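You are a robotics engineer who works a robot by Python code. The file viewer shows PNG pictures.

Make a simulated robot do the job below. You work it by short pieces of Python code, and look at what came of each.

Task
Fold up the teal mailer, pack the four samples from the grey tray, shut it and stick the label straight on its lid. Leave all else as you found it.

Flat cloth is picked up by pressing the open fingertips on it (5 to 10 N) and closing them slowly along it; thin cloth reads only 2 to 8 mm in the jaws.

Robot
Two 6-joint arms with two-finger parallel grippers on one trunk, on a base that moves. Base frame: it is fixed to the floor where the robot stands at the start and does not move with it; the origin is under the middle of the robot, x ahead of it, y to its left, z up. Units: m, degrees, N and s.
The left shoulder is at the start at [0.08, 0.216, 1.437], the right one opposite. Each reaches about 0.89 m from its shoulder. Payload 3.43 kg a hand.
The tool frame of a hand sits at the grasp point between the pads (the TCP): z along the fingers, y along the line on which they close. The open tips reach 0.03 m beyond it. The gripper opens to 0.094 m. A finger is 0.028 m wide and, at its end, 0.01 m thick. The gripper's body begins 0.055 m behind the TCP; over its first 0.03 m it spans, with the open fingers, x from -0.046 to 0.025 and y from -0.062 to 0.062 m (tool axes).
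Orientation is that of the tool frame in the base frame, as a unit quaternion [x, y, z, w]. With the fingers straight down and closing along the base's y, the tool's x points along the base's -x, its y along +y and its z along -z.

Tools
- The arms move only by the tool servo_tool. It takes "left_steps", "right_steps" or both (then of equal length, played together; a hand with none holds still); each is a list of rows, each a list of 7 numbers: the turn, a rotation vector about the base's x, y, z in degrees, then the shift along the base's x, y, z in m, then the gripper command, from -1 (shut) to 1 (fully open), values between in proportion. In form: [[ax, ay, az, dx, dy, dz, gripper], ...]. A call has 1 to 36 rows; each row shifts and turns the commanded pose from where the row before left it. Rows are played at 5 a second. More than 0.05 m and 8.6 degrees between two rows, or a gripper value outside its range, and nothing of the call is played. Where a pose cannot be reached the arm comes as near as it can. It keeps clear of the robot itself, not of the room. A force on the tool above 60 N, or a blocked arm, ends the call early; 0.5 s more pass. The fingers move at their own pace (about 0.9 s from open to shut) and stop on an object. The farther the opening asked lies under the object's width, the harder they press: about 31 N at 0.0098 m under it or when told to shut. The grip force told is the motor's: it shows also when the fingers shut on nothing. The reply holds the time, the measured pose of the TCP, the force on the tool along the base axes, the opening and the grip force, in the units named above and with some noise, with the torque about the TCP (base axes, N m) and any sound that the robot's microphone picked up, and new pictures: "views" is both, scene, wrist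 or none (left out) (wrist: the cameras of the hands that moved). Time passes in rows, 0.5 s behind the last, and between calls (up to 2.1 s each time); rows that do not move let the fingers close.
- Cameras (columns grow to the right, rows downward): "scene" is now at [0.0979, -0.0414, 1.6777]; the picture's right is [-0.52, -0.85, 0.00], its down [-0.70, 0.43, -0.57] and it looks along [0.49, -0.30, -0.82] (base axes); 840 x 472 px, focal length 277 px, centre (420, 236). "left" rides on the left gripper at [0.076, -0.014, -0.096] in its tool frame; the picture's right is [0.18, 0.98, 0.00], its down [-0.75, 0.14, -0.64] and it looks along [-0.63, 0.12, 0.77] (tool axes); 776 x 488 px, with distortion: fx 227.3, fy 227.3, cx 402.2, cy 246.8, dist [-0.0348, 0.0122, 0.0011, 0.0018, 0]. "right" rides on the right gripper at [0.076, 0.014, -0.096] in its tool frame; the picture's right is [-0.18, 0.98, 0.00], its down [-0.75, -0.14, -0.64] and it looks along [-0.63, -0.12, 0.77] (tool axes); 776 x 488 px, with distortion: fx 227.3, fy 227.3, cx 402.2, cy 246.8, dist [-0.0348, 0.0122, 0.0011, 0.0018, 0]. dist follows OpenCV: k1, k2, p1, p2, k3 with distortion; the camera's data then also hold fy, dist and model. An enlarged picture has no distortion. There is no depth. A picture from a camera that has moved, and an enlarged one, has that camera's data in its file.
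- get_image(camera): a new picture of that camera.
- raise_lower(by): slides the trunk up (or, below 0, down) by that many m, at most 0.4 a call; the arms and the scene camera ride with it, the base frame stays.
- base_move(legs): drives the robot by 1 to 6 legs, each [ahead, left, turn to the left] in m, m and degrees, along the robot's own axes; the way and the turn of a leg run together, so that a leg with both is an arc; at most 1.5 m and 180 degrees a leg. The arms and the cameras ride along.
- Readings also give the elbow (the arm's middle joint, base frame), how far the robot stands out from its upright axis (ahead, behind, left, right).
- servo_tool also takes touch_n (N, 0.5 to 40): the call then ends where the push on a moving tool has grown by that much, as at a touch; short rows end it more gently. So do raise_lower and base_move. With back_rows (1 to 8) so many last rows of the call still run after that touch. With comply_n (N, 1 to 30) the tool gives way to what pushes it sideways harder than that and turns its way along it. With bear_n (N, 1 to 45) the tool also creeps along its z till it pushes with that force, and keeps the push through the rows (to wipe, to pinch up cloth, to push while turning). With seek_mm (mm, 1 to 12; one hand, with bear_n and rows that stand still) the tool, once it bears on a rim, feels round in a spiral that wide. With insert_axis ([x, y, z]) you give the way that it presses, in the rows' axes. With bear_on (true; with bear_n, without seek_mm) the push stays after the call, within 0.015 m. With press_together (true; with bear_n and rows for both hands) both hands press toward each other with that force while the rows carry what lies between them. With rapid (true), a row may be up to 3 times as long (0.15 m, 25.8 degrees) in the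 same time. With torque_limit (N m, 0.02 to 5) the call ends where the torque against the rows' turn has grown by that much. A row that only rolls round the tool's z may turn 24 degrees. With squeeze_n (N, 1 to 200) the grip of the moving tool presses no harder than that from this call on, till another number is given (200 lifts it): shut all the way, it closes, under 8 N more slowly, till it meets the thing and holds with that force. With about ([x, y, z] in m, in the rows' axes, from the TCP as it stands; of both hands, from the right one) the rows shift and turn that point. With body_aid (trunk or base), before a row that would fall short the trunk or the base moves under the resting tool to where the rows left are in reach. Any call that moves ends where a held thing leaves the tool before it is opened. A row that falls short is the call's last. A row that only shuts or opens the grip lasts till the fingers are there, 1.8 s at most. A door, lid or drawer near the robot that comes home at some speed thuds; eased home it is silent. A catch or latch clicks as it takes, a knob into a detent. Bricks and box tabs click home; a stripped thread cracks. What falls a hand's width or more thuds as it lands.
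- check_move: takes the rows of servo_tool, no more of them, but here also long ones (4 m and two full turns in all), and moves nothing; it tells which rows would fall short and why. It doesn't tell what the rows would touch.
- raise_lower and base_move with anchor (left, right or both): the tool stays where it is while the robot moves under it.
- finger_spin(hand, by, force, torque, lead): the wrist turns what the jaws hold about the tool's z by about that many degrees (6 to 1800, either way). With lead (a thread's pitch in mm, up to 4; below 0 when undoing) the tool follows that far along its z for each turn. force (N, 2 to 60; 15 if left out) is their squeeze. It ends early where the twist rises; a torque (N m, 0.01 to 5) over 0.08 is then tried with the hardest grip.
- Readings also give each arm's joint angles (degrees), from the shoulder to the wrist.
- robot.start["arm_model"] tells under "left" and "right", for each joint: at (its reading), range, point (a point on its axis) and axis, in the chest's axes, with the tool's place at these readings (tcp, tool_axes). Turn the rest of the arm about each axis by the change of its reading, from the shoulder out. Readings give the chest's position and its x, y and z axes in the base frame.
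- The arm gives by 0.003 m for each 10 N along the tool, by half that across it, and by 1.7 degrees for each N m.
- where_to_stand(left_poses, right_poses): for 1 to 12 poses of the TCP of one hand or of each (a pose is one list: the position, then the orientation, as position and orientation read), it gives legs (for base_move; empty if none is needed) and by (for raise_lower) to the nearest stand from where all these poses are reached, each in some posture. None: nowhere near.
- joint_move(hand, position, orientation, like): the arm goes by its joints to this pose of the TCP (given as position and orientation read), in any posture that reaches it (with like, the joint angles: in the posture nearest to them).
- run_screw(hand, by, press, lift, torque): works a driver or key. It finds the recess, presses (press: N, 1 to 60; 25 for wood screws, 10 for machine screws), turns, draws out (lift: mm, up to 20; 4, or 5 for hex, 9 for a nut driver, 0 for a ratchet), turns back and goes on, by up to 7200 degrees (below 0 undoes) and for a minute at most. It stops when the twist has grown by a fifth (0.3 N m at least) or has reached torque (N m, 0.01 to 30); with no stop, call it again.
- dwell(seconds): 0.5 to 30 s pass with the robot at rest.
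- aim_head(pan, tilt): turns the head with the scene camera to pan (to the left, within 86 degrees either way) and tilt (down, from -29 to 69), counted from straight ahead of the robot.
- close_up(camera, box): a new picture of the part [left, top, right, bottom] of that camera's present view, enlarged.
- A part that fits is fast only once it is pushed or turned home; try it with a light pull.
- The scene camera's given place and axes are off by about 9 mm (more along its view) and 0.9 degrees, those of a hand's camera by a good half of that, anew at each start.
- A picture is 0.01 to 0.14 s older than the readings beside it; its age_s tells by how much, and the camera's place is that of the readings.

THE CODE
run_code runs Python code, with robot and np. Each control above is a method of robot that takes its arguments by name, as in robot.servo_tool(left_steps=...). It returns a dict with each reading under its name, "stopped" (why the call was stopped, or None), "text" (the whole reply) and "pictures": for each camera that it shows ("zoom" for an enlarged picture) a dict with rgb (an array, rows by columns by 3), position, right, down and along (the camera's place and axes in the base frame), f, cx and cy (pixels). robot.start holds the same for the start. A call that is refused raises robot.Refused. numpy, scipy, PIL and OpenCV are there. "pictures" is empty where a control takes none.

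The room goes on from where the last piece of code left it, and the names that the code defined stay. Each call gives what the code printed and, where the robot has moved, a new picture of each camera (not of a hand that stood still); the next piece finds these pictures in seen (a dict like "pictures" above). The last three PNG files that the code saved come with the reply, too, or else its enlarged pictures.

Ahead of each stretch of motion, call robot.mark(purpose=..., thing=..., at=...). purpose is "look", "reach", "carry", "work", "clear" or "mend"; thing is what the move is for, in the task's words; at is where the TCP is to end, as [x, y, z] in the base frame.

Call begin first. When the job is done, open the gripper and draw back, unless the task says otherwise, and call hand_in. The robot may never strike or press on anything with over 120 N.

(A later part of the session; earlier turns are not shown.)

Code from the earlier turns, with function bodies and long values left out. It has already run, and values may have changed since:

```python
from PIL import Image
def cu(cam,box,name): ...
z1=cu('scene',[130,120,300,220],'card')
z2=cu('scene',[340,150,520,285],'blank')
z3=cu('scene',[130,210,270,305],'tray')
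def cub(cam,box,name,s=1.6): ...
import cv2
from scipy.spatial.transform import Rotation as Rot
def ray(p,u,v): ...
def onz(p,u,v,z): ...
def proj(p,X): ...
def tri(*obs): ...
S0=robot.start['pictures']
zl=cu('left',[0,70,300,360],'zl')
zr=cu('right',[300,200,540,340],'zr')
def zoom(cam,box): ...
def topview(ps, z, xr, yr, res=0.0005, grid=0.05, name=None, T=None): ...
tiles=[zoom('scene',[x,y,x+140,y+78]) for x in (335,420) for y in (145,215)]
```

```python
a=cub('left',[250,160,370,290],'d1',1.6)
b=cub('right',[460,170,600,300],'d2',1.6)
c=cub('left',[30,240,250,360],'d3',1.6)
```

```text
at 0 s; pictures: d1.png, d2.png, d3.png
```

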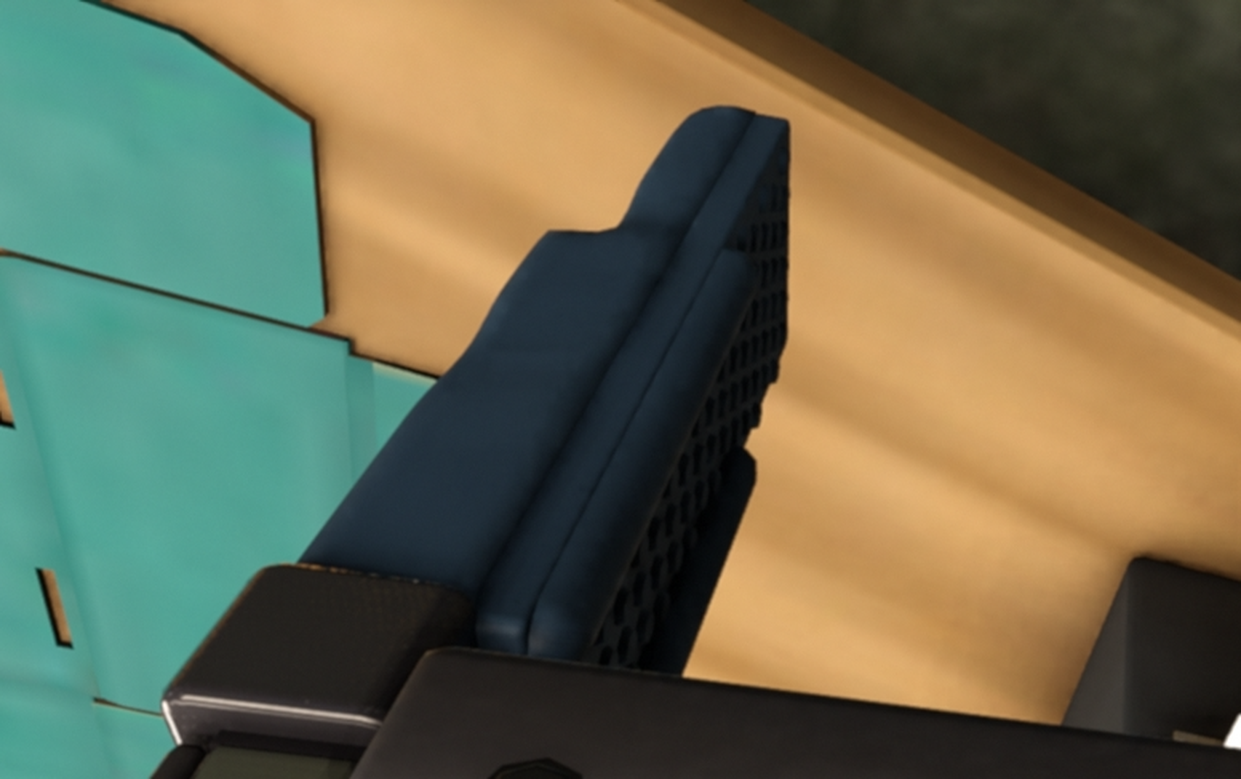

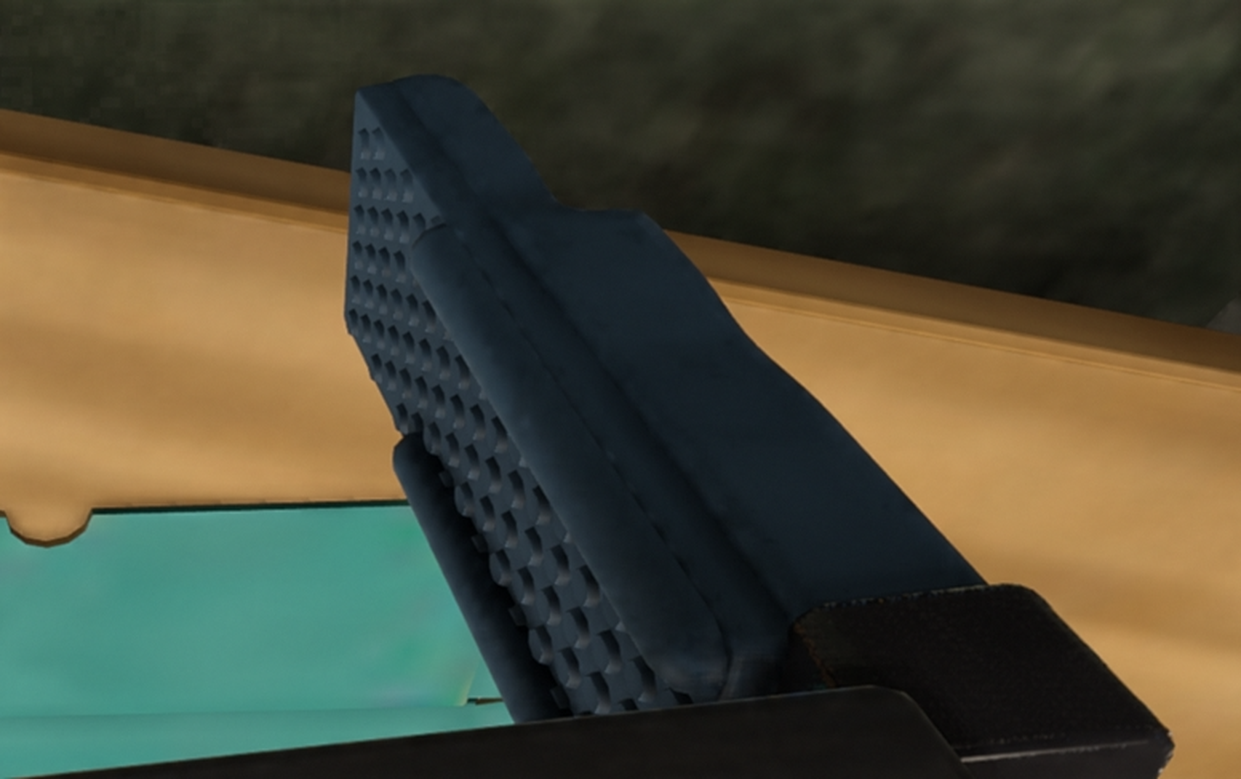

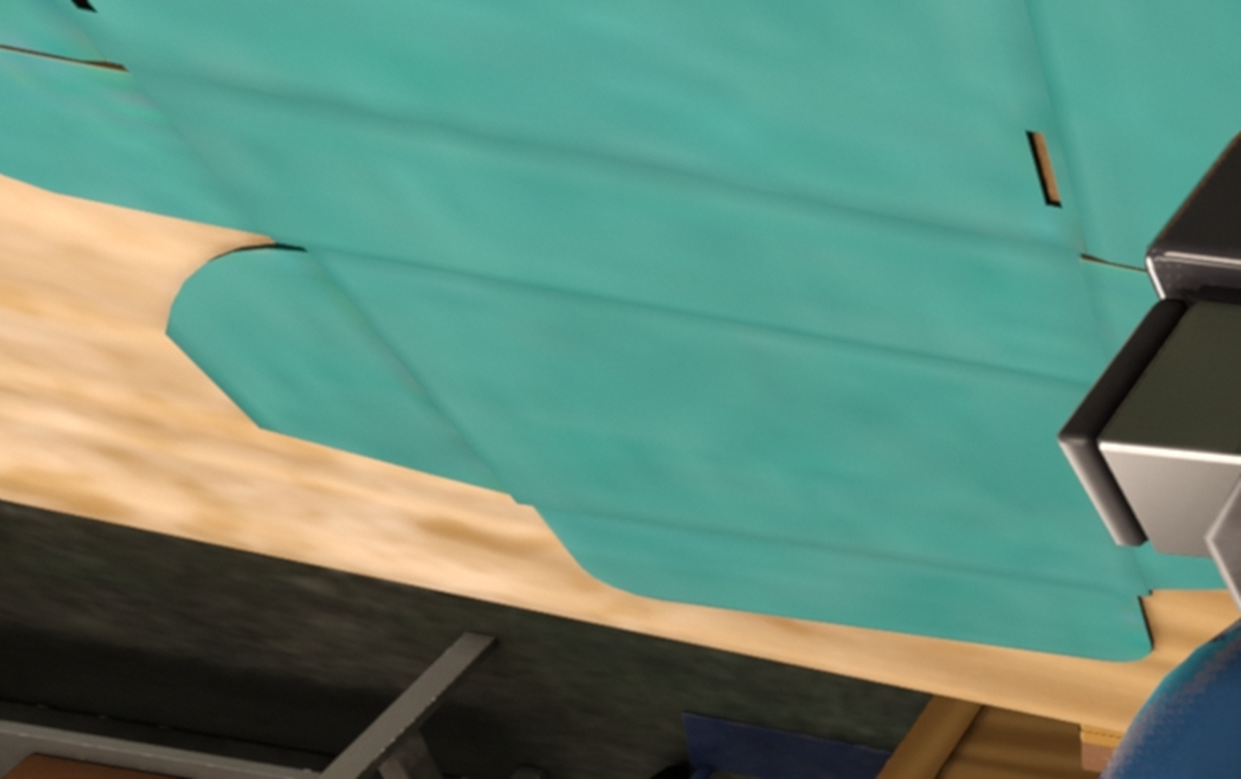

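```python
sc=S0['scene']
for n,(u,v) in dict(rfoot=(480,330),lfoot=(243,374)).items(): print(n,onz(sc,u,v,0.0))
for n,(u,v) in dict(FL=(75,346),FR=(542,266),BR=(483,146)).items(): print(n,onz(sc,u,v,0.8))
print('rfoot by right cam',onz(S0['right'],360,104,0.01),onz(S0['right'],644,168,0.01), onz(S0['right'],184,153,0.8))
print(tri((sc,542,266),(S0['right'],184,153)))
_=topview([S0['right'],sc],0.0,(-0.4,1.4),(-1.2,1.0),0.002,0.2,name='floor')
_=topview([S0['left'],S0['right']],0.0,(-0.4,1.4),(-1.2,1.0),0.002,0.2,name='floor2')
AM=robot.start['arm_model']
IDX=[0,1,3,4,5,6]
def fk(hand,q,allp=False):
    m=AM[hand]; R=np.eye(3); t=np.zeros(3); pts=[];axs=[]
    for i in range(7):
        a=np.array(m['axis'][i]);p=np.array(m['point'][i])
        pts.append(R@p+t); axs.append(R@a)
        if i==2: continue
        Ri=Rot.from_rotvec(a/np.linalg.norm(a)*np.radians(q[i]-m['at'][i])).as_matrix()
        t=t+R@(p-Ri@p); R=R@Ri
    P=R@np.array(m['tcp'])+t; Rt=R@np.array(m['tool_axes']).T
    return (P,Rt,np.array(pts),np.array(axs)) if allp else (P,Rt)
def ik(hand,P,R,q0,it=60):
    q=np.array(q0,float); rg=np.array(AM[hand]['range'])
    for k in range(it):
        p,r,pts,axs=fk(hand,q,True)
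        e=np.r_[P-p,0.3*Rot.from_matrix(R@r.T).as_rotvec()]
        if np.linalg.norm(e)<2e-5: break
        J=np.array([np.r_[np.cross(axs[i],p-pts[i]),0.3*axs[i]] for i in IDX]).T
        dq=J.T@np.linalg.solve(J@J.T+1e-4*np.eye(6),e)
        dq=np.degrees(dq); dq*=min(1,15/max(1e-9,np.abs(dq).max()))
        q[IDX]+=dq; q=np.clip(q,rg[:,0],rg[:,1])
    return q,np.linalg.norm(e)
for h in ('left','right'):
    print(fk(h,[0,0,0,0,0,0,0],True)[2],fk(h,[0,0,0,0,0,0,0])[0])
```

```text
rfoot [ 0.3251 -0.5991  0.    ]
lfoot [0.8133 0.657  0.    ]
FL [0.8163 0.7412 0.8   ]
FR [ 0.2795 -0.6645  0.8   ]
BR [ 0.9217 -0.9113  0.8   ]
rfoot by right cam [ 0.3679 -0.5927  0.01  ] [0.8571 0.6496 0.01  ] [ 0.297  -0.6578  0.8   ]
(array([ 0.297 , -0.7052,  0.7478]), [0.0069, 0.0069])
[[ 0.0797  0.2158  0.1021]
 [ 0.0798  0.2157  0.0002]
 [ 0.0798  0.2157 -0.1085]
 [ 0.1169  0.2157 -0.3622]
 [ 0.08    0.2157 -0.4639]
 [ 0.08    0.2157 -0.6797]
 [ 0.0801  0.2157 -0.7497]] [ 0.0802  0.2157 -0.8847]
[[ 0.0797 -0.2155  0.1021]
 [ 0.0797 -0.2155  0.0002]
 [ 0.0797 -0.2155 -0.1085]
 [ 0.1168 -0.2155 -0.3622]
 [ 0.0798 -0.2155 -0.4639]
 [ 0.0798 -0.2156 -0.6798]
 [ 0.0798 -0.2156 -0.7498]] [ 0.0799 -0.2156 -0.8848]
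at 0 s; pictures: floor.png, floor2.png
```

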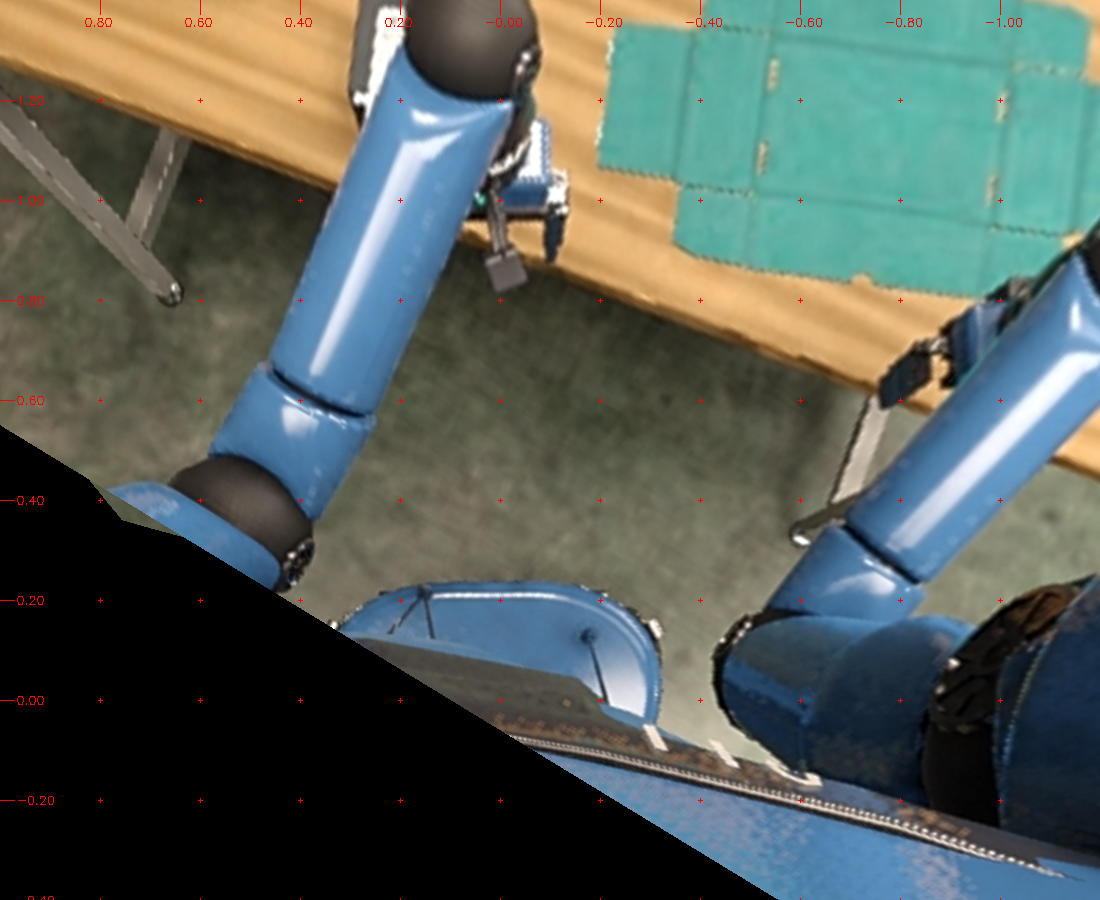

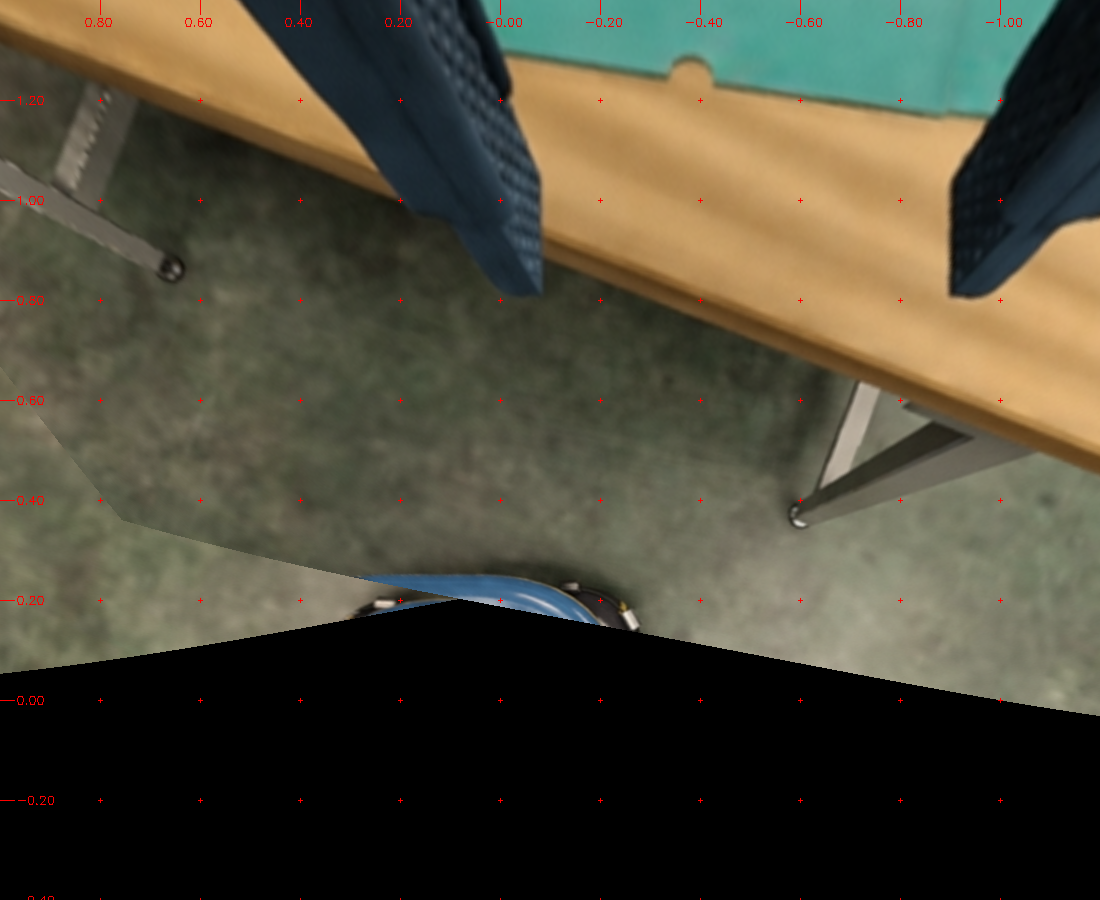

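```python
RD=np.diag([-1.,1,-1])
def Rx(a): return Rot.from_euler('x',a,degrees=True).as_matrix()
def Ry(a): return Rot.from_euler('y',a,degrees=True).as_matrix()
def Rz(a): return Rot.from_euler('z',a,degrees=True).as_matrix()
for cz in (1.437,1.40,1.36,1.32,1.28):
  for z in (0.83,0.90,0.98):
    out=[]
    for tilt in (0,20,40):
        ok=[]
        q=[0,20,0,90,0,-105,0]
        for d in np.arange(0.2,0.9,0.02):
            q2,e=ik('left',np.array([0.08+d,0.2157,z-cz]),Ry(-tilt)@RD,q)
            if e<3e-4: ok.append(d); q=q2
        out.append((round(min(ok),2),round(max(ok),2)) if ok else None)
    print(cz,z,[tuple(map(float,o)) if o else None for o in out])
# finger outline
p=robot.close_up(camera='right',box=[460,170,600,300])['pictures']['zoom']
r0=robot.start
Rt=Rot.from_quat(r0['right_orientation']).as_matrix();Pt=np.array(r0['right_position'])
def totool(p,u,v,x,Pt,Rt):
    o,d=ray(p,u,v);o=Rt.T@(o-Pt);d=Rt.T@d;return o+d*(x-o[0])/d[0]
for u,v in [(358,92),(435,75),(470,95),(555,205),(640,212),(700,275),(745,340),(810,390),(985,585),(795,620),(1020,585),(1172,745),(420,232),(650,670)]:
    print(u,v,totool(p,u/1.6,v/1.6,0.014,Pt,Rt))
print(totool(p,346/1.6,325/1.6,-0.014,Pt,Rt))
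```

```text
1.437 0.83 [(0.2, 0.54), (0.2, 0.6), (0.2, 0.64)]
1.437 0.9 [(0.2, 0.58), (0.2, 0.66), (0.2, 0.7)]
1.437 0.98 [(0.2, 0.62), (0.2, 0.7), (0.2, 0.74)]
1.4 0.83 [(0.2, 0.56), (0.2, 0.64), (0.2, 0.66)]
1.4 0.9 [(0.2, 0.6), (0.2, 0.68), (0.2, 0.72)]
1.4 0.98 [(0.5, 0.64), (0.22, 0.7), (0.2, 0.76)]
1.36 0.83 [(0.2, 0.6), (0.2, 0.66), (0.2, 0.7)]
1.36 0.9 [(0.2, 0.62), (0.2, 0.68), (0.2, 0.74)]
1.36 0.98 [(0.56, 0.66), (0.28, 0.72), (0.28, 0.76)]
1.32 0.83 [(0.2, 0.62), (0.2, 0.68), (0.2, 0.72)]
1.32 0.9 [(0.5, 0.64), (0.22, 0.7), (0.2, 0.76)]
1.32 0.98 [(0.6, 0.66), (0.44, 0.72), (0.34, 0.78)]
1.28 0.83 [(0.42, 0.62), (0.2, 0.7), (0.2, 0.74)]
1.28 0.9 [(0.56, 0.66), (0.28, 0.72), (0.28, 0.76)]
1.28 0.98 [(0.62, 0.66), (0.52, 0.74), (0.36, 0.8)]
358 92 [0.014  0.0514 0.0219]
435 75 [0.014  0.0586 0.0227]
470 95 [0.014  0.0601 0.0177]
555 205 [ 0.014   0.0597 -0.0023]
640 212 [ 0.014   0.0649 -0.0051]
700 275 [ 0.014   0.0651 -0.0142]
745 340 [ 0.014   0.0643 -0.0222]
810 390 [ 0.014   0.0654 -0.0281]
985 585 [ 0.014   0.0653 -0.0455]
795 620 [ 0.014   0.0553 -0.0463]
1020 585 [ 0.014   0.0669 -0.0458]
1172 745 [ 0.014   0.0669 -0.0564]
420 232 [ 0.014   0.0492 -0.0032]
650 670 [ 0.014   0.0469 -0.0485]
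[-0.014   0.0521  0.0238]
at 0 s; pictures: 021_zoom.png
```

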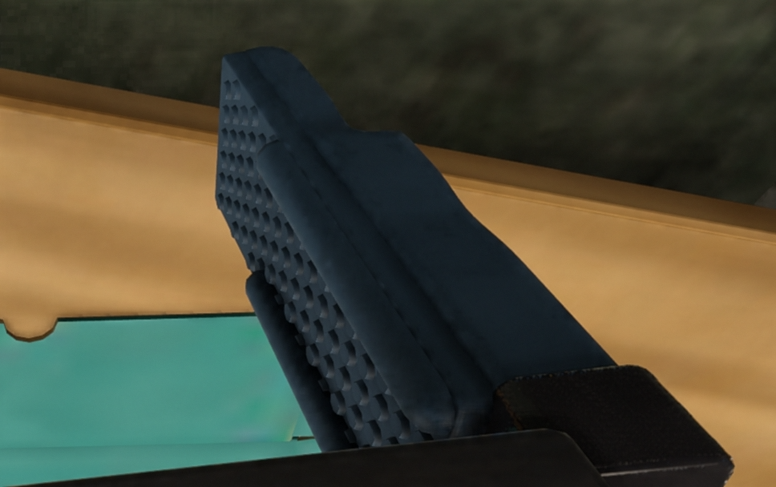

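```python
LOG=[]   # all replies
def keep(r,tag=''):
    global ST
    LOG.append((tag,r)); ST=r
    return r
OBS0=dict(scene=[S0['scene']]+tiles,zl=zl,zr=zr)
robot.mark(purpose='reach',thing='teal mailer',at=[0.56,-0.41,0.94])
r=keep(robot.base_move(legs=[[0.115,-0.328,-7.3]]),'base')
print(r['text'])
r=keep(robot.raise_lower(by=-0.045))
r=keep(robot.aim_head(pan=0,tilt=58))
print(r['text'])
```

```text
time_s: 2.8
left_position: [0.5478, -0.4168, 0.9837]
left_orientation: [0.065, 0.998, 0.0, 0.001]
left_ft_force: [0.2, -0.1, 0.6]
left_moment: [-0.01, -0.02, 0.0]
left_gripper_width: 0.094
left_finger_force: 0.0
left_joint angles: [-31.9, 16.9, 0.0, 95.8, 0.0, -112.7, 31.9]
left_elbow: [0.3079, -0.219, 1.1023]
right_position: [0.3779, -0.7938, 0.9611]
right_orientation: [0.064, 0.998, 0.001, 0.0]
right_ft_force: [-0.2, -0.2, -0.4]
right_moment: [0.03, -0.04, -0.01]
right_gripper_width: 0.0939
right_finger_force: 0.1
right_joint angles: [37.5, -2.1, 0.0, 115.8, 0.0, -113.7, -37.5]
right_elbow: [0.1602, -0.5747, 1.0781]
trunk travel left (down, up): [-0.768, 0.072]
robot x, y, heading: [0.0927, -0.337, -7.5]
stands out: [0.514, 0.395, 0.368, 0.48]
chest position: [0.0935, -0.336, 1.4359]
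chest axes: [[0.9916, -0.129, -0.0006], [0.129, 0.9916, 0.0015], [0.0004, -0.0015, 1.0]]
head pan, tilt: [-31.4, 55.2]
time_s: 5.4
left_position: [0.546, -0.4145, 0.9386]
left_orientation: [0.065, 0.998, -0.001, 0.0]
left_ft_force: [0.2, -0.3, -0.4]
left_moment: [0.0, 0.02, 0.02]
left_gripper_width: 0.094
left_finger_force: 0.0
left_joint angles: [-31.9, 16.9, 0.0, 95.6, 0.0, -112.5, 31.9]
left_elbow: [0.3064, -0.2203, 1.0577]
right_position: [0.3779, -0.7912, 0.9156]
right_orientation: [0.064, 0.998, 0.0, 0.0]
right_ft_force: [-0.3, 0.0, -0.3]
right_moment: [-0.01, 0.0, 0.01]
right_gripper_width: 0.0939
right_finger_force: 0.1
right_joint angles: [37.4, -2.1, 0.0, 115.6, 0.0, -113.5, -37.5]
right_elbow: [0.1623, -0.5767, 1.0295]
trunk travel left (down, up): [-0.723, 0.117]
robot x, y, heading: [0.0926, -0.3367, -7.5]
stands out: [0.514, 0.395, 0.368, 0.478]
chest position: [0.092, -0.3359, 1.3928]
chest axes: [[0.9917, -0.1287, -0.0001], [0.1287, 0.9917, 0.0001], [0.0001, -0.0001, 1.0]]
head pan, tilt: [0.0, 58.0]
at 5 s; pictures: scene, right, left
```

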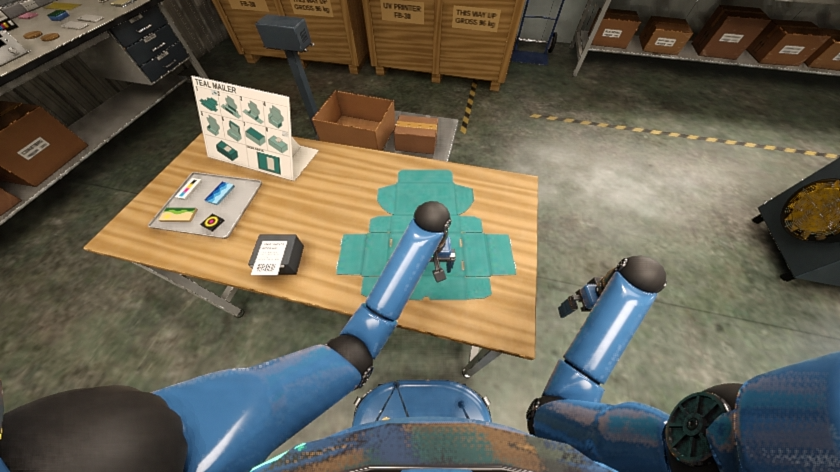

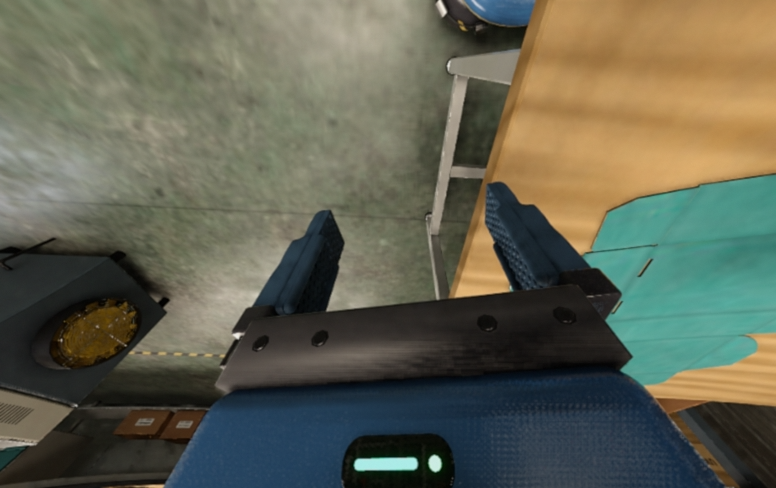

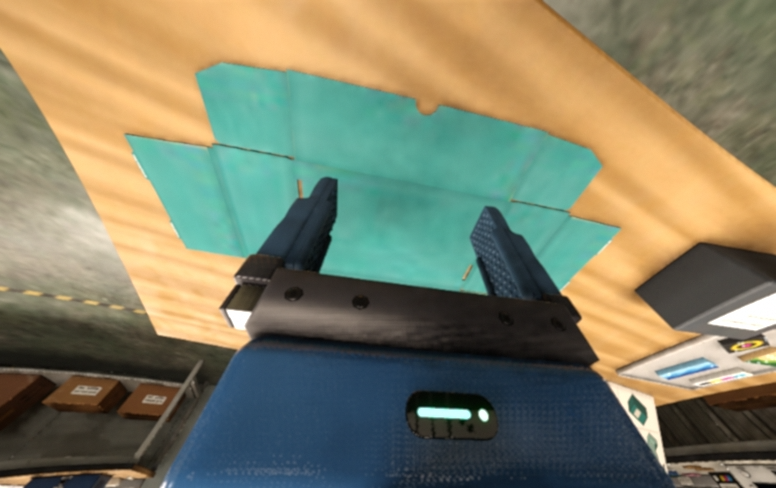

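```python
C0=np.array([0.639,-0.420]); A0=-7.5
def B2W(P,C=None,A=None):
    C=C0 if C is None else C; A=A0 if A is None else A
    P=np.asarray(P,float); Q=P@Rz(A).T; return Q+np.array([C[0],C[1],0])
S1=dict(seen)
t1=[zoom('scene',[x,y,x+140,y+78]) for x in (320,400) for y in (160,230)]
l1=[zoom('left',[x,y,x+260,y+163]) for x in (110,380) for y in (50,150)]
r1=[zoom('right',[540,160,776,400])]
OBS1=dict(scene=[S1['scene']]+t1,left=[S1['left']]+l1,right=[S1['right']]+r1)
for k in OBS1: topview(OBS1[k],0.802,(-0.2,0.42),(-0.33,0.33),0.0005,name='v_'+k,T=B2W)
```

```text
at 5 s; pictures: v_scene.png, v_left.png, v_right.png
```

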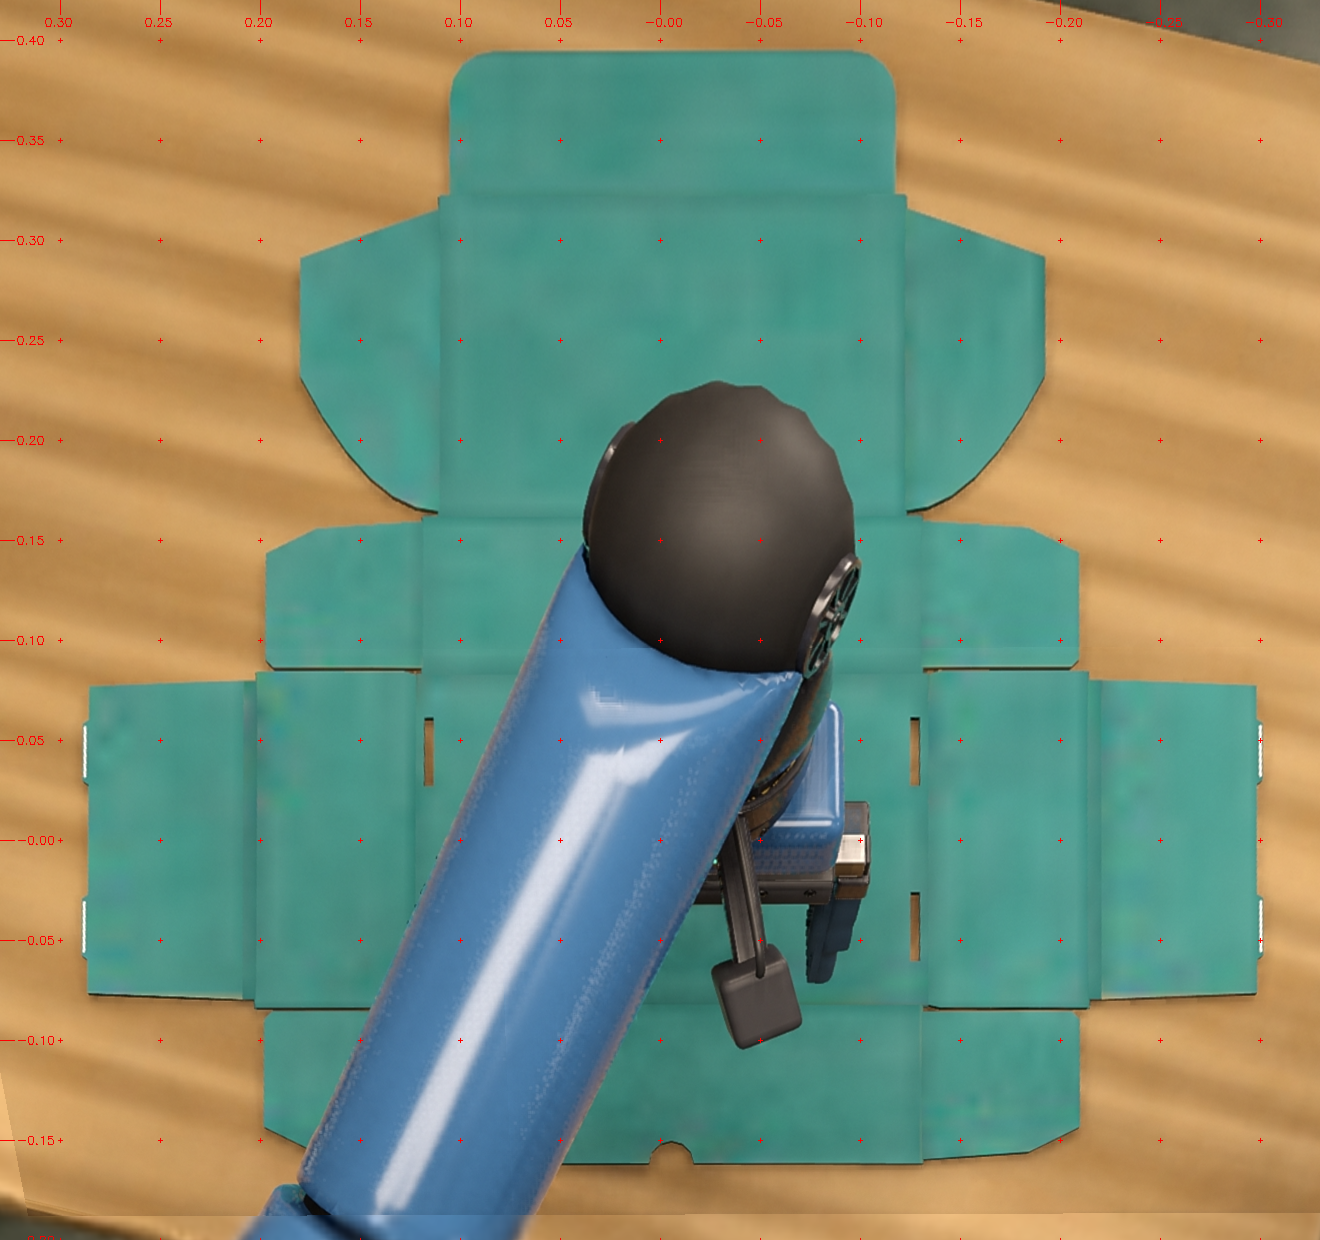

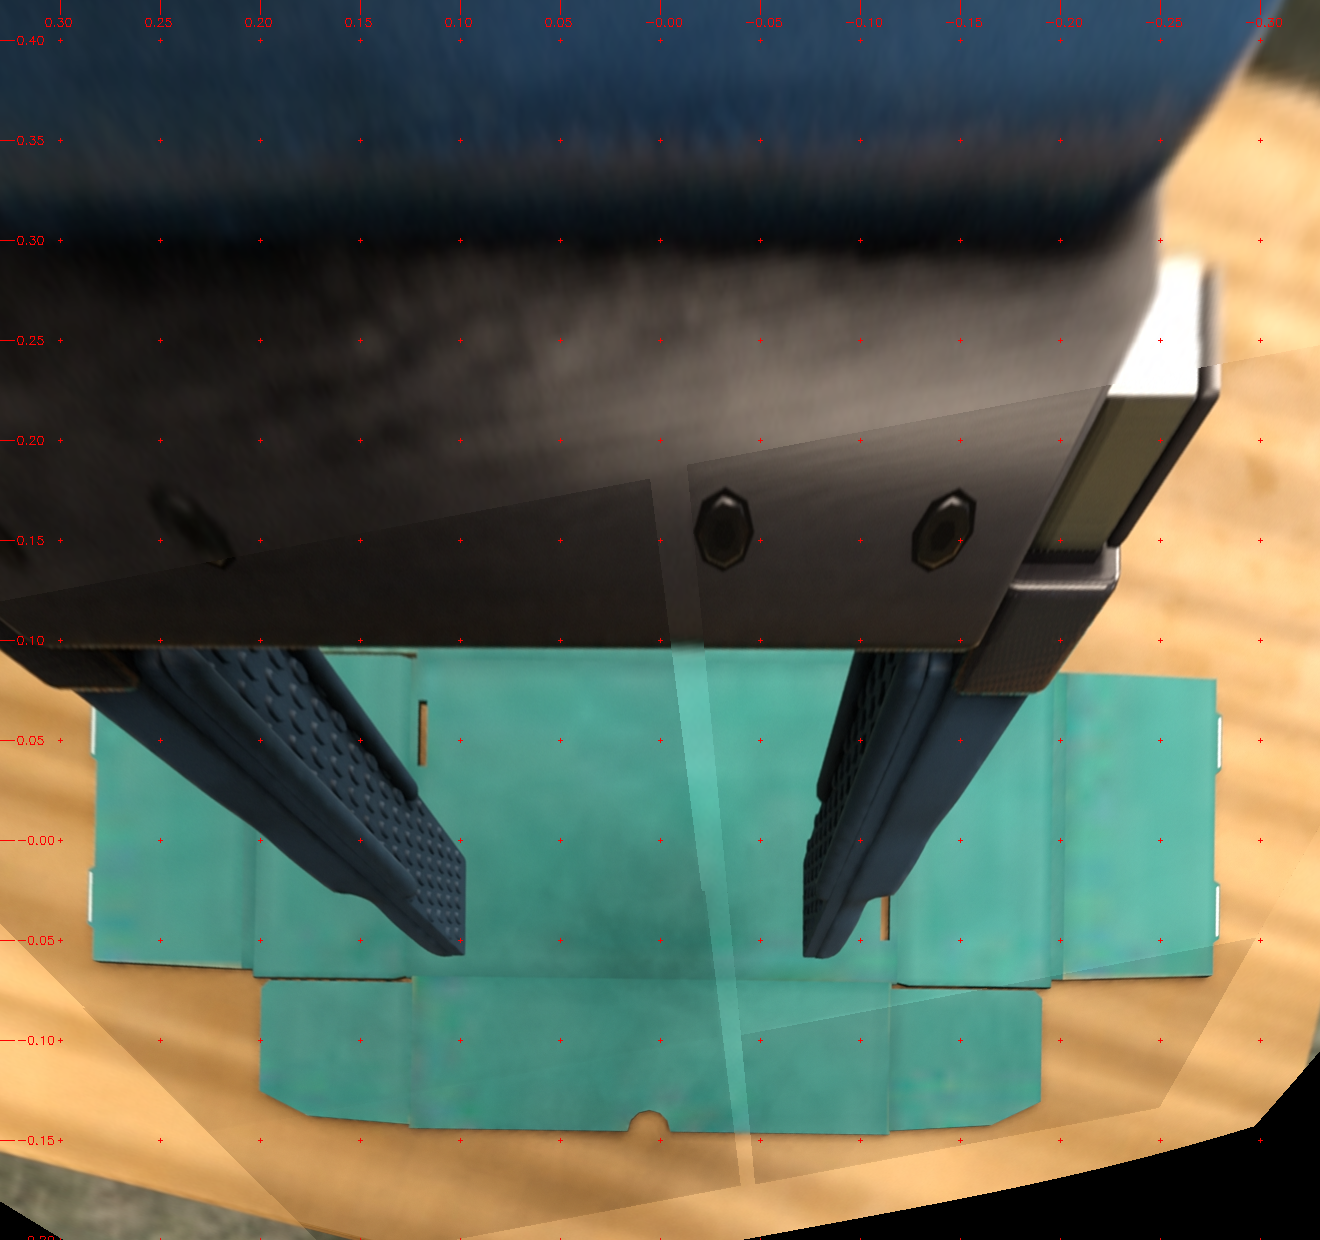

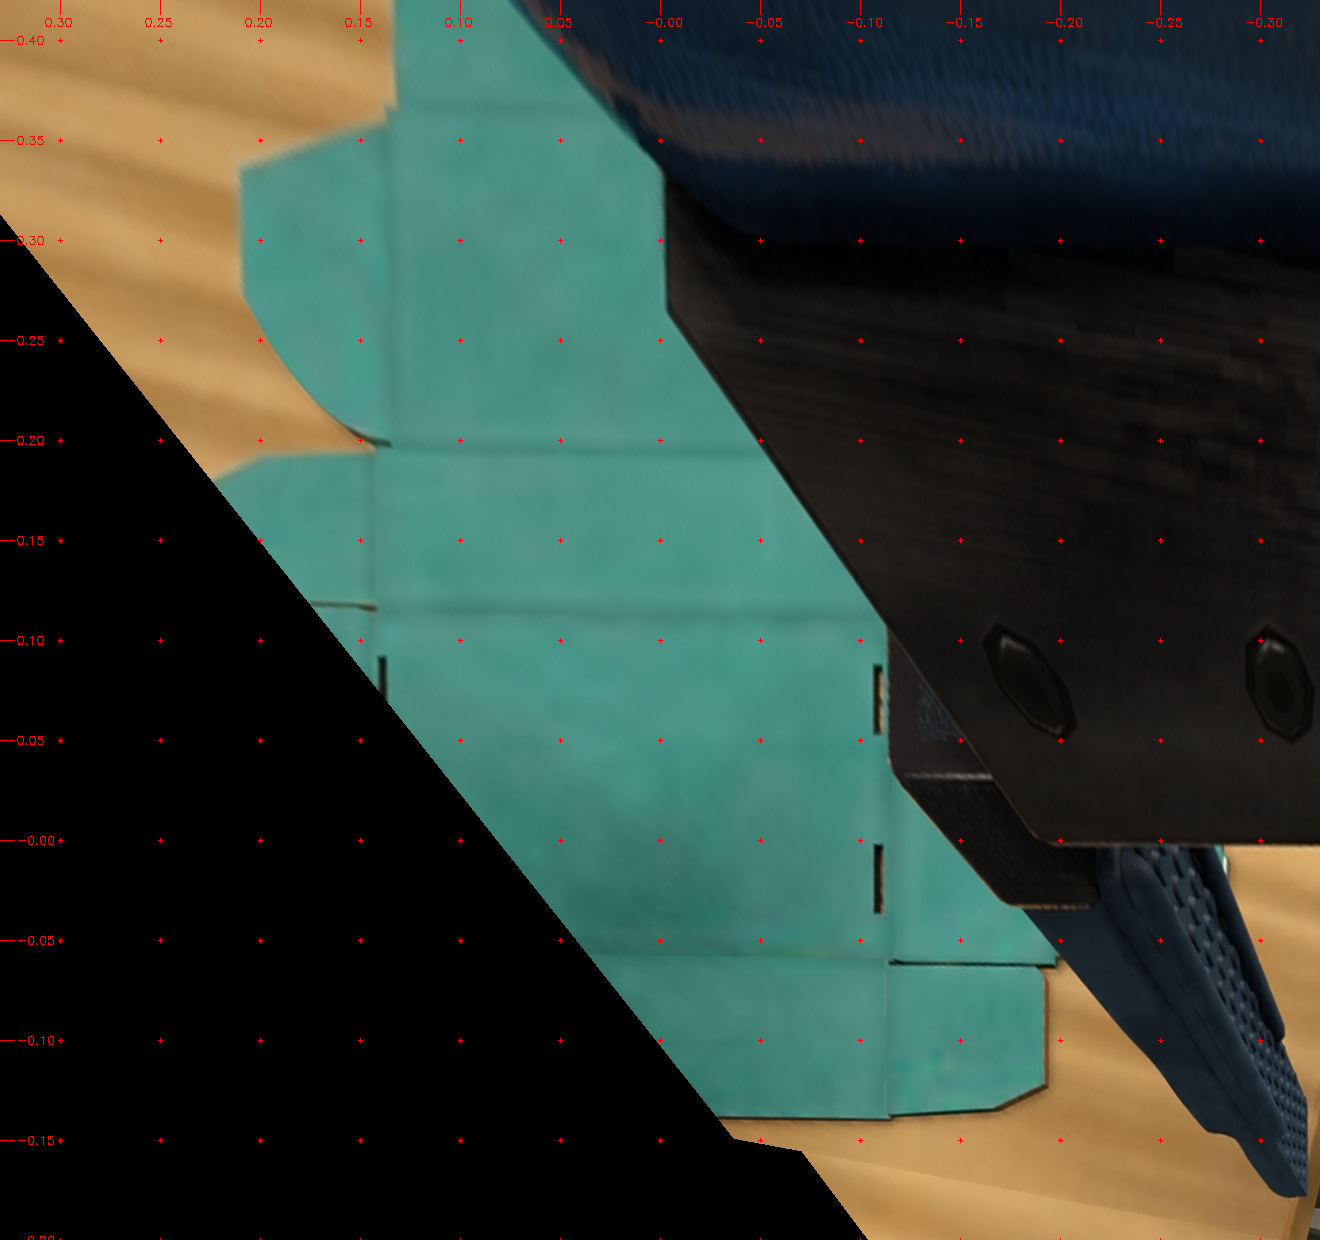

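```python
from scipy.optimize import least_squares
CAL={k:np.zeros(6) for k in ('scene','left','right')}
def fix(p,cam,c=None):
    c=CAL[cam] if c is None else c
    M=np.stack([p['right'],p['down'],p['along']],1)
    U,_,Vt=np.linalg.svd(M);M=U@Vt
    M2=M@Rot.from_rotvec(c[3:]).as_matrix()
    q=dict(p);q['position']=np.array(p['position'])+M@c[:3];q['right'],q['down'],q['along']=M2.T
    return q
def rect2pix(p,col,row,z=0.802,xr1=0.42,yr1=0.33,res=0.0005,T=B2W):
    P=np.array([[xr1-row*res,yr1-col*res,z]]); 
    if T: P=T(P)
    return proj(p,P)[0]
obs=[] # (cam,pic,uv,kind,point)
def addr(cam,p,lst,**k):
    for c,r_,u,v in lst: obs.append((cam,p,rect2pix(p,c,r_,**k),'b',np.array([u,v,0])/1000))
addr('left',S1['left'],[(410,1127,-162,125),(889,1134,-162,-125),(260,1090,-144,203.5),(1041,1102,-144,-203.5),(94,961,-76.7,292),(1213,975,-76.7,-292),(1216,680,76.7,-292),(254,976,-83.5,208),(1051,987,-83.5,-208),(423,733,43.5,121.7),(649,1111,-151,0)])
addr('right',S1['right'],[(889,1116,-162,-125),(1044,1085,-144,-203.5),(878,878,-43.5,-121.7),(878,699,43.5,-121.7),(241,171,291,186.3),(242,293,231,186.3),(377,607,85,125)])
addr('scene',S1['scene'],[(922,1163,-162,-125),(1079,1127,-144,-203.5),(265,1127,-144,203.5),(89,993,-76.7,292),(1256,993,-76.7,-292),(1256,686,76.7,-292),(89,687,76.7,292),(301,258,291,186.3),(1045,257,291,-186.3),(915.5,752,43.5,-121.7),(915.5,927,-43.5,-121.7),(429,752,43.5,121.7),(672,1141,-151,0)])
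addr('scene',S0['scene'],[(69,748,-76.7,292),(104,496,76.7,292),(1061,625,76.7,-292),(326,924,-162,125),(321,166,291,186.3),(933,249,291,-186.3),(357,730,-43.5,121.7),(376,587,43.5,121.7),(775,640,43.5,-121.7),(756,784,-43.5,-121.7)],xr1=1.05,yr1=-0.08,res=0.0006,T=None)
for u_,v_,a,b in [(108,86,-151,0),(429,184,-144,203.5),(339,256,-43.5,121.7),(356,321,43.5,121.7),(65,260,43.5,-121.7),(313,133,-162,125)]: obs.append(('left',zl,np.array([u_,v_]),'b',np.array([a,b,0])/1000))
for u_,v_,a,b in [(434,214,-151,0),(174,205,-162,-125)]: obs.append(('right',zr,np.array([u_,v_]),'b',np.array([a,b,0])/1000))
def toolpose(r,h): return np.array(r[h+'_position']),Rot.from_quat(r[h+'_orientation']).as_matrix()
def nompose(p,h):
    # tool pose implied by the camera's given pose
    s=-1 if h=='left' else 1
    M=np.stack([p['right'],p['down'],p['along']],1)
    P0,R0=toolpose(robot.start,h); p0=S0[h]; M0=np.stack([p0['right'],p0['down'],p0['along']],1)
    Rtc=R0.T@M0; R=M@np.linalg.inv(Rtc); t=np.array([0.076,0.014*s,-0.096])
    return p['position']-R@t,R
P_,R_=nompose(S1['left'],'left'); print(P_,toolpose(ST,'left')[0])
for c,r_,x,y in [(465,954,.014,.0475),(465,857,-.014,.0475),(804,957,.014,-.0475),(804,865,-.014,-.0475)]:
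    obs.append(('left',S1['left'],rect2pix(S1['left'],c,r_),'w',P_+R_@np.array([x,y,.03])))
P_,R_=nompose(S0['right'],'right'); print(P_,toolpose(robot.start,'right')[0])
pd2=dict(p)
for pp,u_,v_,x,y in [(pd2,358/1.6,92/1.6,.014,.0475),(pd2,346/1.6,325/1.6,-.014,.0475),(zr,100,50,.014,-.0475),(zr,146,156,-.014,-.0475)]:
    obs.append(('right',pp,np.array([u_,v_]),'w',P_+R_@np.array([x,y,.03])))
def resid(x,verbose=False):
    cs=dict(scene=x[0:6],left=x[6:12],right=x[12:18]); cx,cy,ya,s,z=x[18:23]
    out=[]
    for cam,p,uv,kind,X in obs:
        if kind=='b': X=B2W(X*s,(cx,cy),ya)+[0,0,z]
        q=fix(p,cam,cs[cam]);o,d=ray(q,*uv); e=(X-o)-d*((X-o)@d)
        sig=0.001 if kind=='b' else 0.0012
        out+=list(e/sig)
        if verbose: print(cam,kind,(e*1000).round(1))
    out+=list(x[0:3]/np.array([.005,.005,.008]))+list(x[3:6]/np.radians(.55))
    for i in (6,12): out+=list(x[i:i+3]/np.array([.003,.003,.005]))+list(x[i+3:i+6]/np.radians(.35))
    return np.array(out)
x0=np.r_[np.zeros(18),C0,A0,1,0.802]
sol=least_squares(resid,x0,x_scale=np.r_[[.01]*20,1,.01,.01]);xs=sol.x
resid(xs,True)
for i,k in enumerate(CAL): print(k,xs[6*i:6*i+3]*1000,np.degrees(xs[6*i+3:6*i+6]))
print(xs[18:],np.sqrt(np.diag(np.linalg.inv(sol.jac.T@sol.jac)))[18:])
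```

```text
[ 0.5454 -0.4149  0.9395] [ 0.546  -0.4145  0.9386]
[ 0.3413 -0.4158  0.9623] [ 0.3405 -0.4171  0.9619]
left b [-0.3  0.1 -0. ]
left b [-0.2 -0.1  0. ]
left b [-0.5 -0.  -0.2]
left b [ 0.  0. -0.]
left b [ 0.4 -0.1  0.2]
left b [ 0. -0.  0.]
left b [-0.3 -0.4  0.2]
left b [ 0.3 -0.   0.2]
left b [ 0.5 -0.   0.2]
left b [-0.5  0.6 -0.2]
left b [ 0.5 -0.4  0. ]
right b [-0.8  0.9  0.3]
right b [ 0.6 -0.3  0.2]
right b [ 0.3 -0.5 -0.1]
right b [ 0.  -0.2 -0.2]
right b [ 0.1 -0.2  0. ]
right b [-0.7  0.7 -0.5]
right b [ 0.2 -0.1  0.4]
scene b [ 0.2 -0.1  0.1]
scene b [ 0.2 -0.1  0.1]
scene b [ 0.2 -0.2  0.1]
scene b [0.4 0.1 0.2]
scene b [0.3 0.  0.1]
scene b [-0.1  0.1 -0.1]
scene b [ 0.2 -0.2  0.1]
scene b [-0.6  0.2 -0.5]
scene b [-0.8  0.3 -0.8]
scene b [-0.2  0.1 -0.1]
scene b [0.4 0.  0.2]
scene b [-0.2 -0.  -0.1]
scene b [ 0.2 -0.1  0.1]
scene b [0.3 0.1 0.2]
scene b [0.2 1.1 0. ]
scene b [ 0.6 -0.4  0.7]
scene b [ 0.   0.3 -0.1]
scene b [-0.6 -0.8 -0.4]
scene b [-0.3 -0.6  0.2]
scene b [ 0.   0.3 -0.1]
scene b [-0.   0.5 -0.2]
scene b [-0.3 -0.3 -0. ]
scene b [ 0.3 -0.3  0.3]
left b [-0.7 -0.1 -0.1]
left b [ 1.5 -0.5  1.1]
left b [ 0.7  0.7 -0.1]
left b [ 0.2  0.7 -0.5]
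left b [-0.1  0.1 -0.3]
left b [-1.2 -0.4 -0.2]
right b [-0.1 -0.7 -0.2]
right b [-0.3 -0.  -0.3]
left w [-0.7 -0.  -0.4]
left w [-0.  -0.5 -0.2]
left w [-0.6 -0.2 -0.2]
left w [ 1.  -0.4  0.7]
right w [ 0.  -0.2 -0.1]
right w [ 0.3 -0.5  0.1]
right w [-0.1  0.3 -0.2]
right w [0.8 0.5 0.3]
scene [-7.5616 -6.6375 23.6043] [0.254  0.1088 0.2639]
left [-5.5526  2.518  -4.2235] [-0.0861  0.4293 -0.3114]
right [-3.8611 -0.8121  1.4101] [ 0.5554 -0.0326 -0.4612]
[ 0.6534 -0.4216 -7.8121  0.9823  0.8014] [0.0008 0.0006 0.078  0.0017 0.0012]
at 5 s; pictures: none, as the robot has not moved
```

```python
for i,k in enumerate(CAL): CAL[k]=xs[6*i:6*i+6].copy()
TH=0.0024; ZT=0.7995
BOX=dict(c=np.array([xs[18],xs[19]]),yaw=xs[20],z=ZT)
ANG=dict(F=0,R=0,lid=0,tuck=0,eFL=0,eFR=0,eRL=0,eRR=0,wL=0,wR=0,oL=0,oR=0,rL=0,rR=0,iL=0,iR=0)
def bw(P,B=None):
    B=B or BOX; return np.asarray(P,float)@Rz(B['yaw']).T+np.array([B['c'][0],B['c'][1],B['z']])
def wb(P,B=None):
    B=B or BOX; return (np.asarray(P,float)-np.array([B['c'][0],B['c'][1],B['z']]))@Rz(B['yaw'])
HZ=TH/2
def panels(A=None):
    """name -> (polygon in flat blank coords, R, t) mid-plane, box frame"""
    A={**ANG,**(A or {})}; out={}
    def child(par,name,pt,ax,ang,poly):
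        R0,t0=out[par][1:]; pt=np.array([pt[0]/1e3,pt[1]/1e3,HZ])
        Ri=Rot.from_rotvec(np.array(ax,float)*np.radians(ang)).as_matrix()
        out[name]=(np.c_[np.array(poly)/1e3,np.full(len(poly),HZ)],R0@Ri,t0+R0@(pt-Ri@pt))
    out['base']=(np.c_[np.array([(-82,-125.2),(82,-125.2),(82,125.2),(-82,125.2)])/1e3,np.full(4,HZ)],np.eye(3),np.zeros(3))
    child('base','F',(-82,0),(0,1,0),A['F'],[(-82,-122.8),(-82,122.8),(-159.1,122.8),(-159.1,10.8),(-151.5,7.6),(-148.3,0),(-151.5,-7.6),(-159.1,-10.8),(-159.1,-122.8)])
    child('base','R',(82,0),(0,-1,0),A['R'],[(82,-122.8),(82,122.8),(158.6,122.8),(158.6,-122.8)])
    child('R','lid',(158.6,0),(0,-1,0),A['lid'],[(158.6,-114.9),(158.6,114.9),(315.8,114.9),(315.8,-114.9)])
    child('lid','tuck',(315.8,0),(0,-1,0),A['tuck'],[(315.8,-109.5),(315.8,109.5),(367,109.5),(381,104),(386.5,90),(386.5,-90),(381,-104),(367,-109.5)])
    for s,S in ((1,'L'),(-1,'R')):
        m=lambda pl:[(a,s*b) for a,b in pl]
        ear=[(84.5,122.8),(84.5,196),(88,199.9),(141.5,199.9),(153.7,175.3),(157,122.8)]
        child('F','eF'+S,(0,s*122.8),(s,0,0),A['eF'+S],m([(-a,b) for a,b in ear]))
        child('R','eR'+S,(0,s*122.8),(s,0,0),A['eR'+S],m(ear))
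        child('lid','w'+S,(0,s*114.9),(s,0,0),A['w'+S],m([(160.6,114.9),(163,126),(170,138),(181,150),(200,165.5),(227,183),(286,183),(309,114.9)]))
        child('base','o'+S,(0,s*125.2),(s,0,0),A['o'+S],m([(-82,125.2),(82,125.2),(82,204.3),(-82,204.3)]))
        child('o'+S,'r'+S,(0,s*204.3),(s,0,0),A['r'+S],m([(-77.8,204.3),(77.8,204.3),(77.8,210.7),(-77.8,210.7)]))
        child('r'+S,'i'+S,(0,s*210.7),(s,0,0),A['i'+S],m([(-77.8,210.7),(77.8,210.7),(75.3,286.8),(57.5,286.8),(56.5,289.8),(28.5,289.8),(27.5,286.8),(-27.5,286.8),(-28.5,289.8),(-56.5,289.8),(-57.5,286.8),(-75.3,286.8)]))
    return out
def ppt(name,u,v,A=None,n=0):
    _,R,t=panels(A)[name]; return R@np.array([u/1e3,v/1e3,HZ+n])+t
def overlay(p,cam,A=None,B=None,scale=1,hands=False,col=(255,0,0),name=None,img=None):
    q=fix(p,cam); im=cv2.resize(p['rgb'],None,fx=scale,fy=scale,interpolation=cv2.INTER_CUBIC) if img is None else img
    im=np.ascontiguousarray(im)
    for k,(pl,R,t) in panels(A).items():
        V=pl@R.T+t; V=np.concatenate([np.linspace(V[i],V[(i+1)%len(V)],8) for i in range(len(V))]); W=bw(V,B)
        ok=((W-q['position'])@q['along'])>0.25*np.linalg.norm(W-q['position'],axis=1)
        uv=(proj(q,W)+0.5)*scale-0.5
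        for i in range(len(uv)-1):
            if ok[i] and ok[i+1]: cv2.line(im,tuple((uv[i]*8).astype(int).tolist()),tuple((uv[i+1]*8).astype(int).tolist()),col,1,cv2.LINE_AA,3)
    if name: Image.fromarray(im).save(name+'.png')
    return im
def boxpts(lo,hi,d):
    ax=[np.linspace(lo[i],hi[i],max(2,int(np.ceil((hi[i]-lo[i])/d))+1)) for i in range(3)]
    G=np.stack(np.meshgrid(*ax,indexing='ij'),-1).reshape(-1,3)
    m=((np.abs(G-lo)<1e-9)|(np.abs(G-hi)<1e-9)).any(1); return G[m]
def cyl(z0,z1,r,d=0.01):
    return np.array([[r*np.cos(a),r*np.sin(a),z] for z in np.arange(z0,z1+1e-6,d) for a in np.linspace(0,2*np.pi,24,endpoint=False)])
_F=np.r_[boxpts([-.014,0,.005],[.014,.010,.03],.0025),boxpts([-.014,0,-.055],[.014,.015,.005],.0035)]
_BODY=np.r_[boxpts([-.046,-.062,-.085],[.025,.062,-.055],.006),boxpts([-.046,-.055,-.125],[.03,.055,-.085],.008),cyl(-.25,-.125,.047)]
def handpts(h,w):
    s=-1 if h=='left' else 1
    cam=np.r_[boxpts([.064,s*.014-.018,-.125],[.104,s*.014+.018,-.088],.006),boxpts([.03,-.008,-.14],[.085,.02 if s>0 else .008,-.115],.008)]
    return dict(fp=_F+[0,w/2,0],fm=_F*[1,-1,1]-[0,w/2,0],body=_BODY,cam=cam)
from matplotlib.path import Path as MPath
```

```text
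Traceback (most recent call last):
  File "code13", line 58, in <module>
    from matplotlib.path import Path as MPath
ModuleNotFoundError: No module named 'matplotlib'
at 5 s; pictures: none, as the robot has not moved
```

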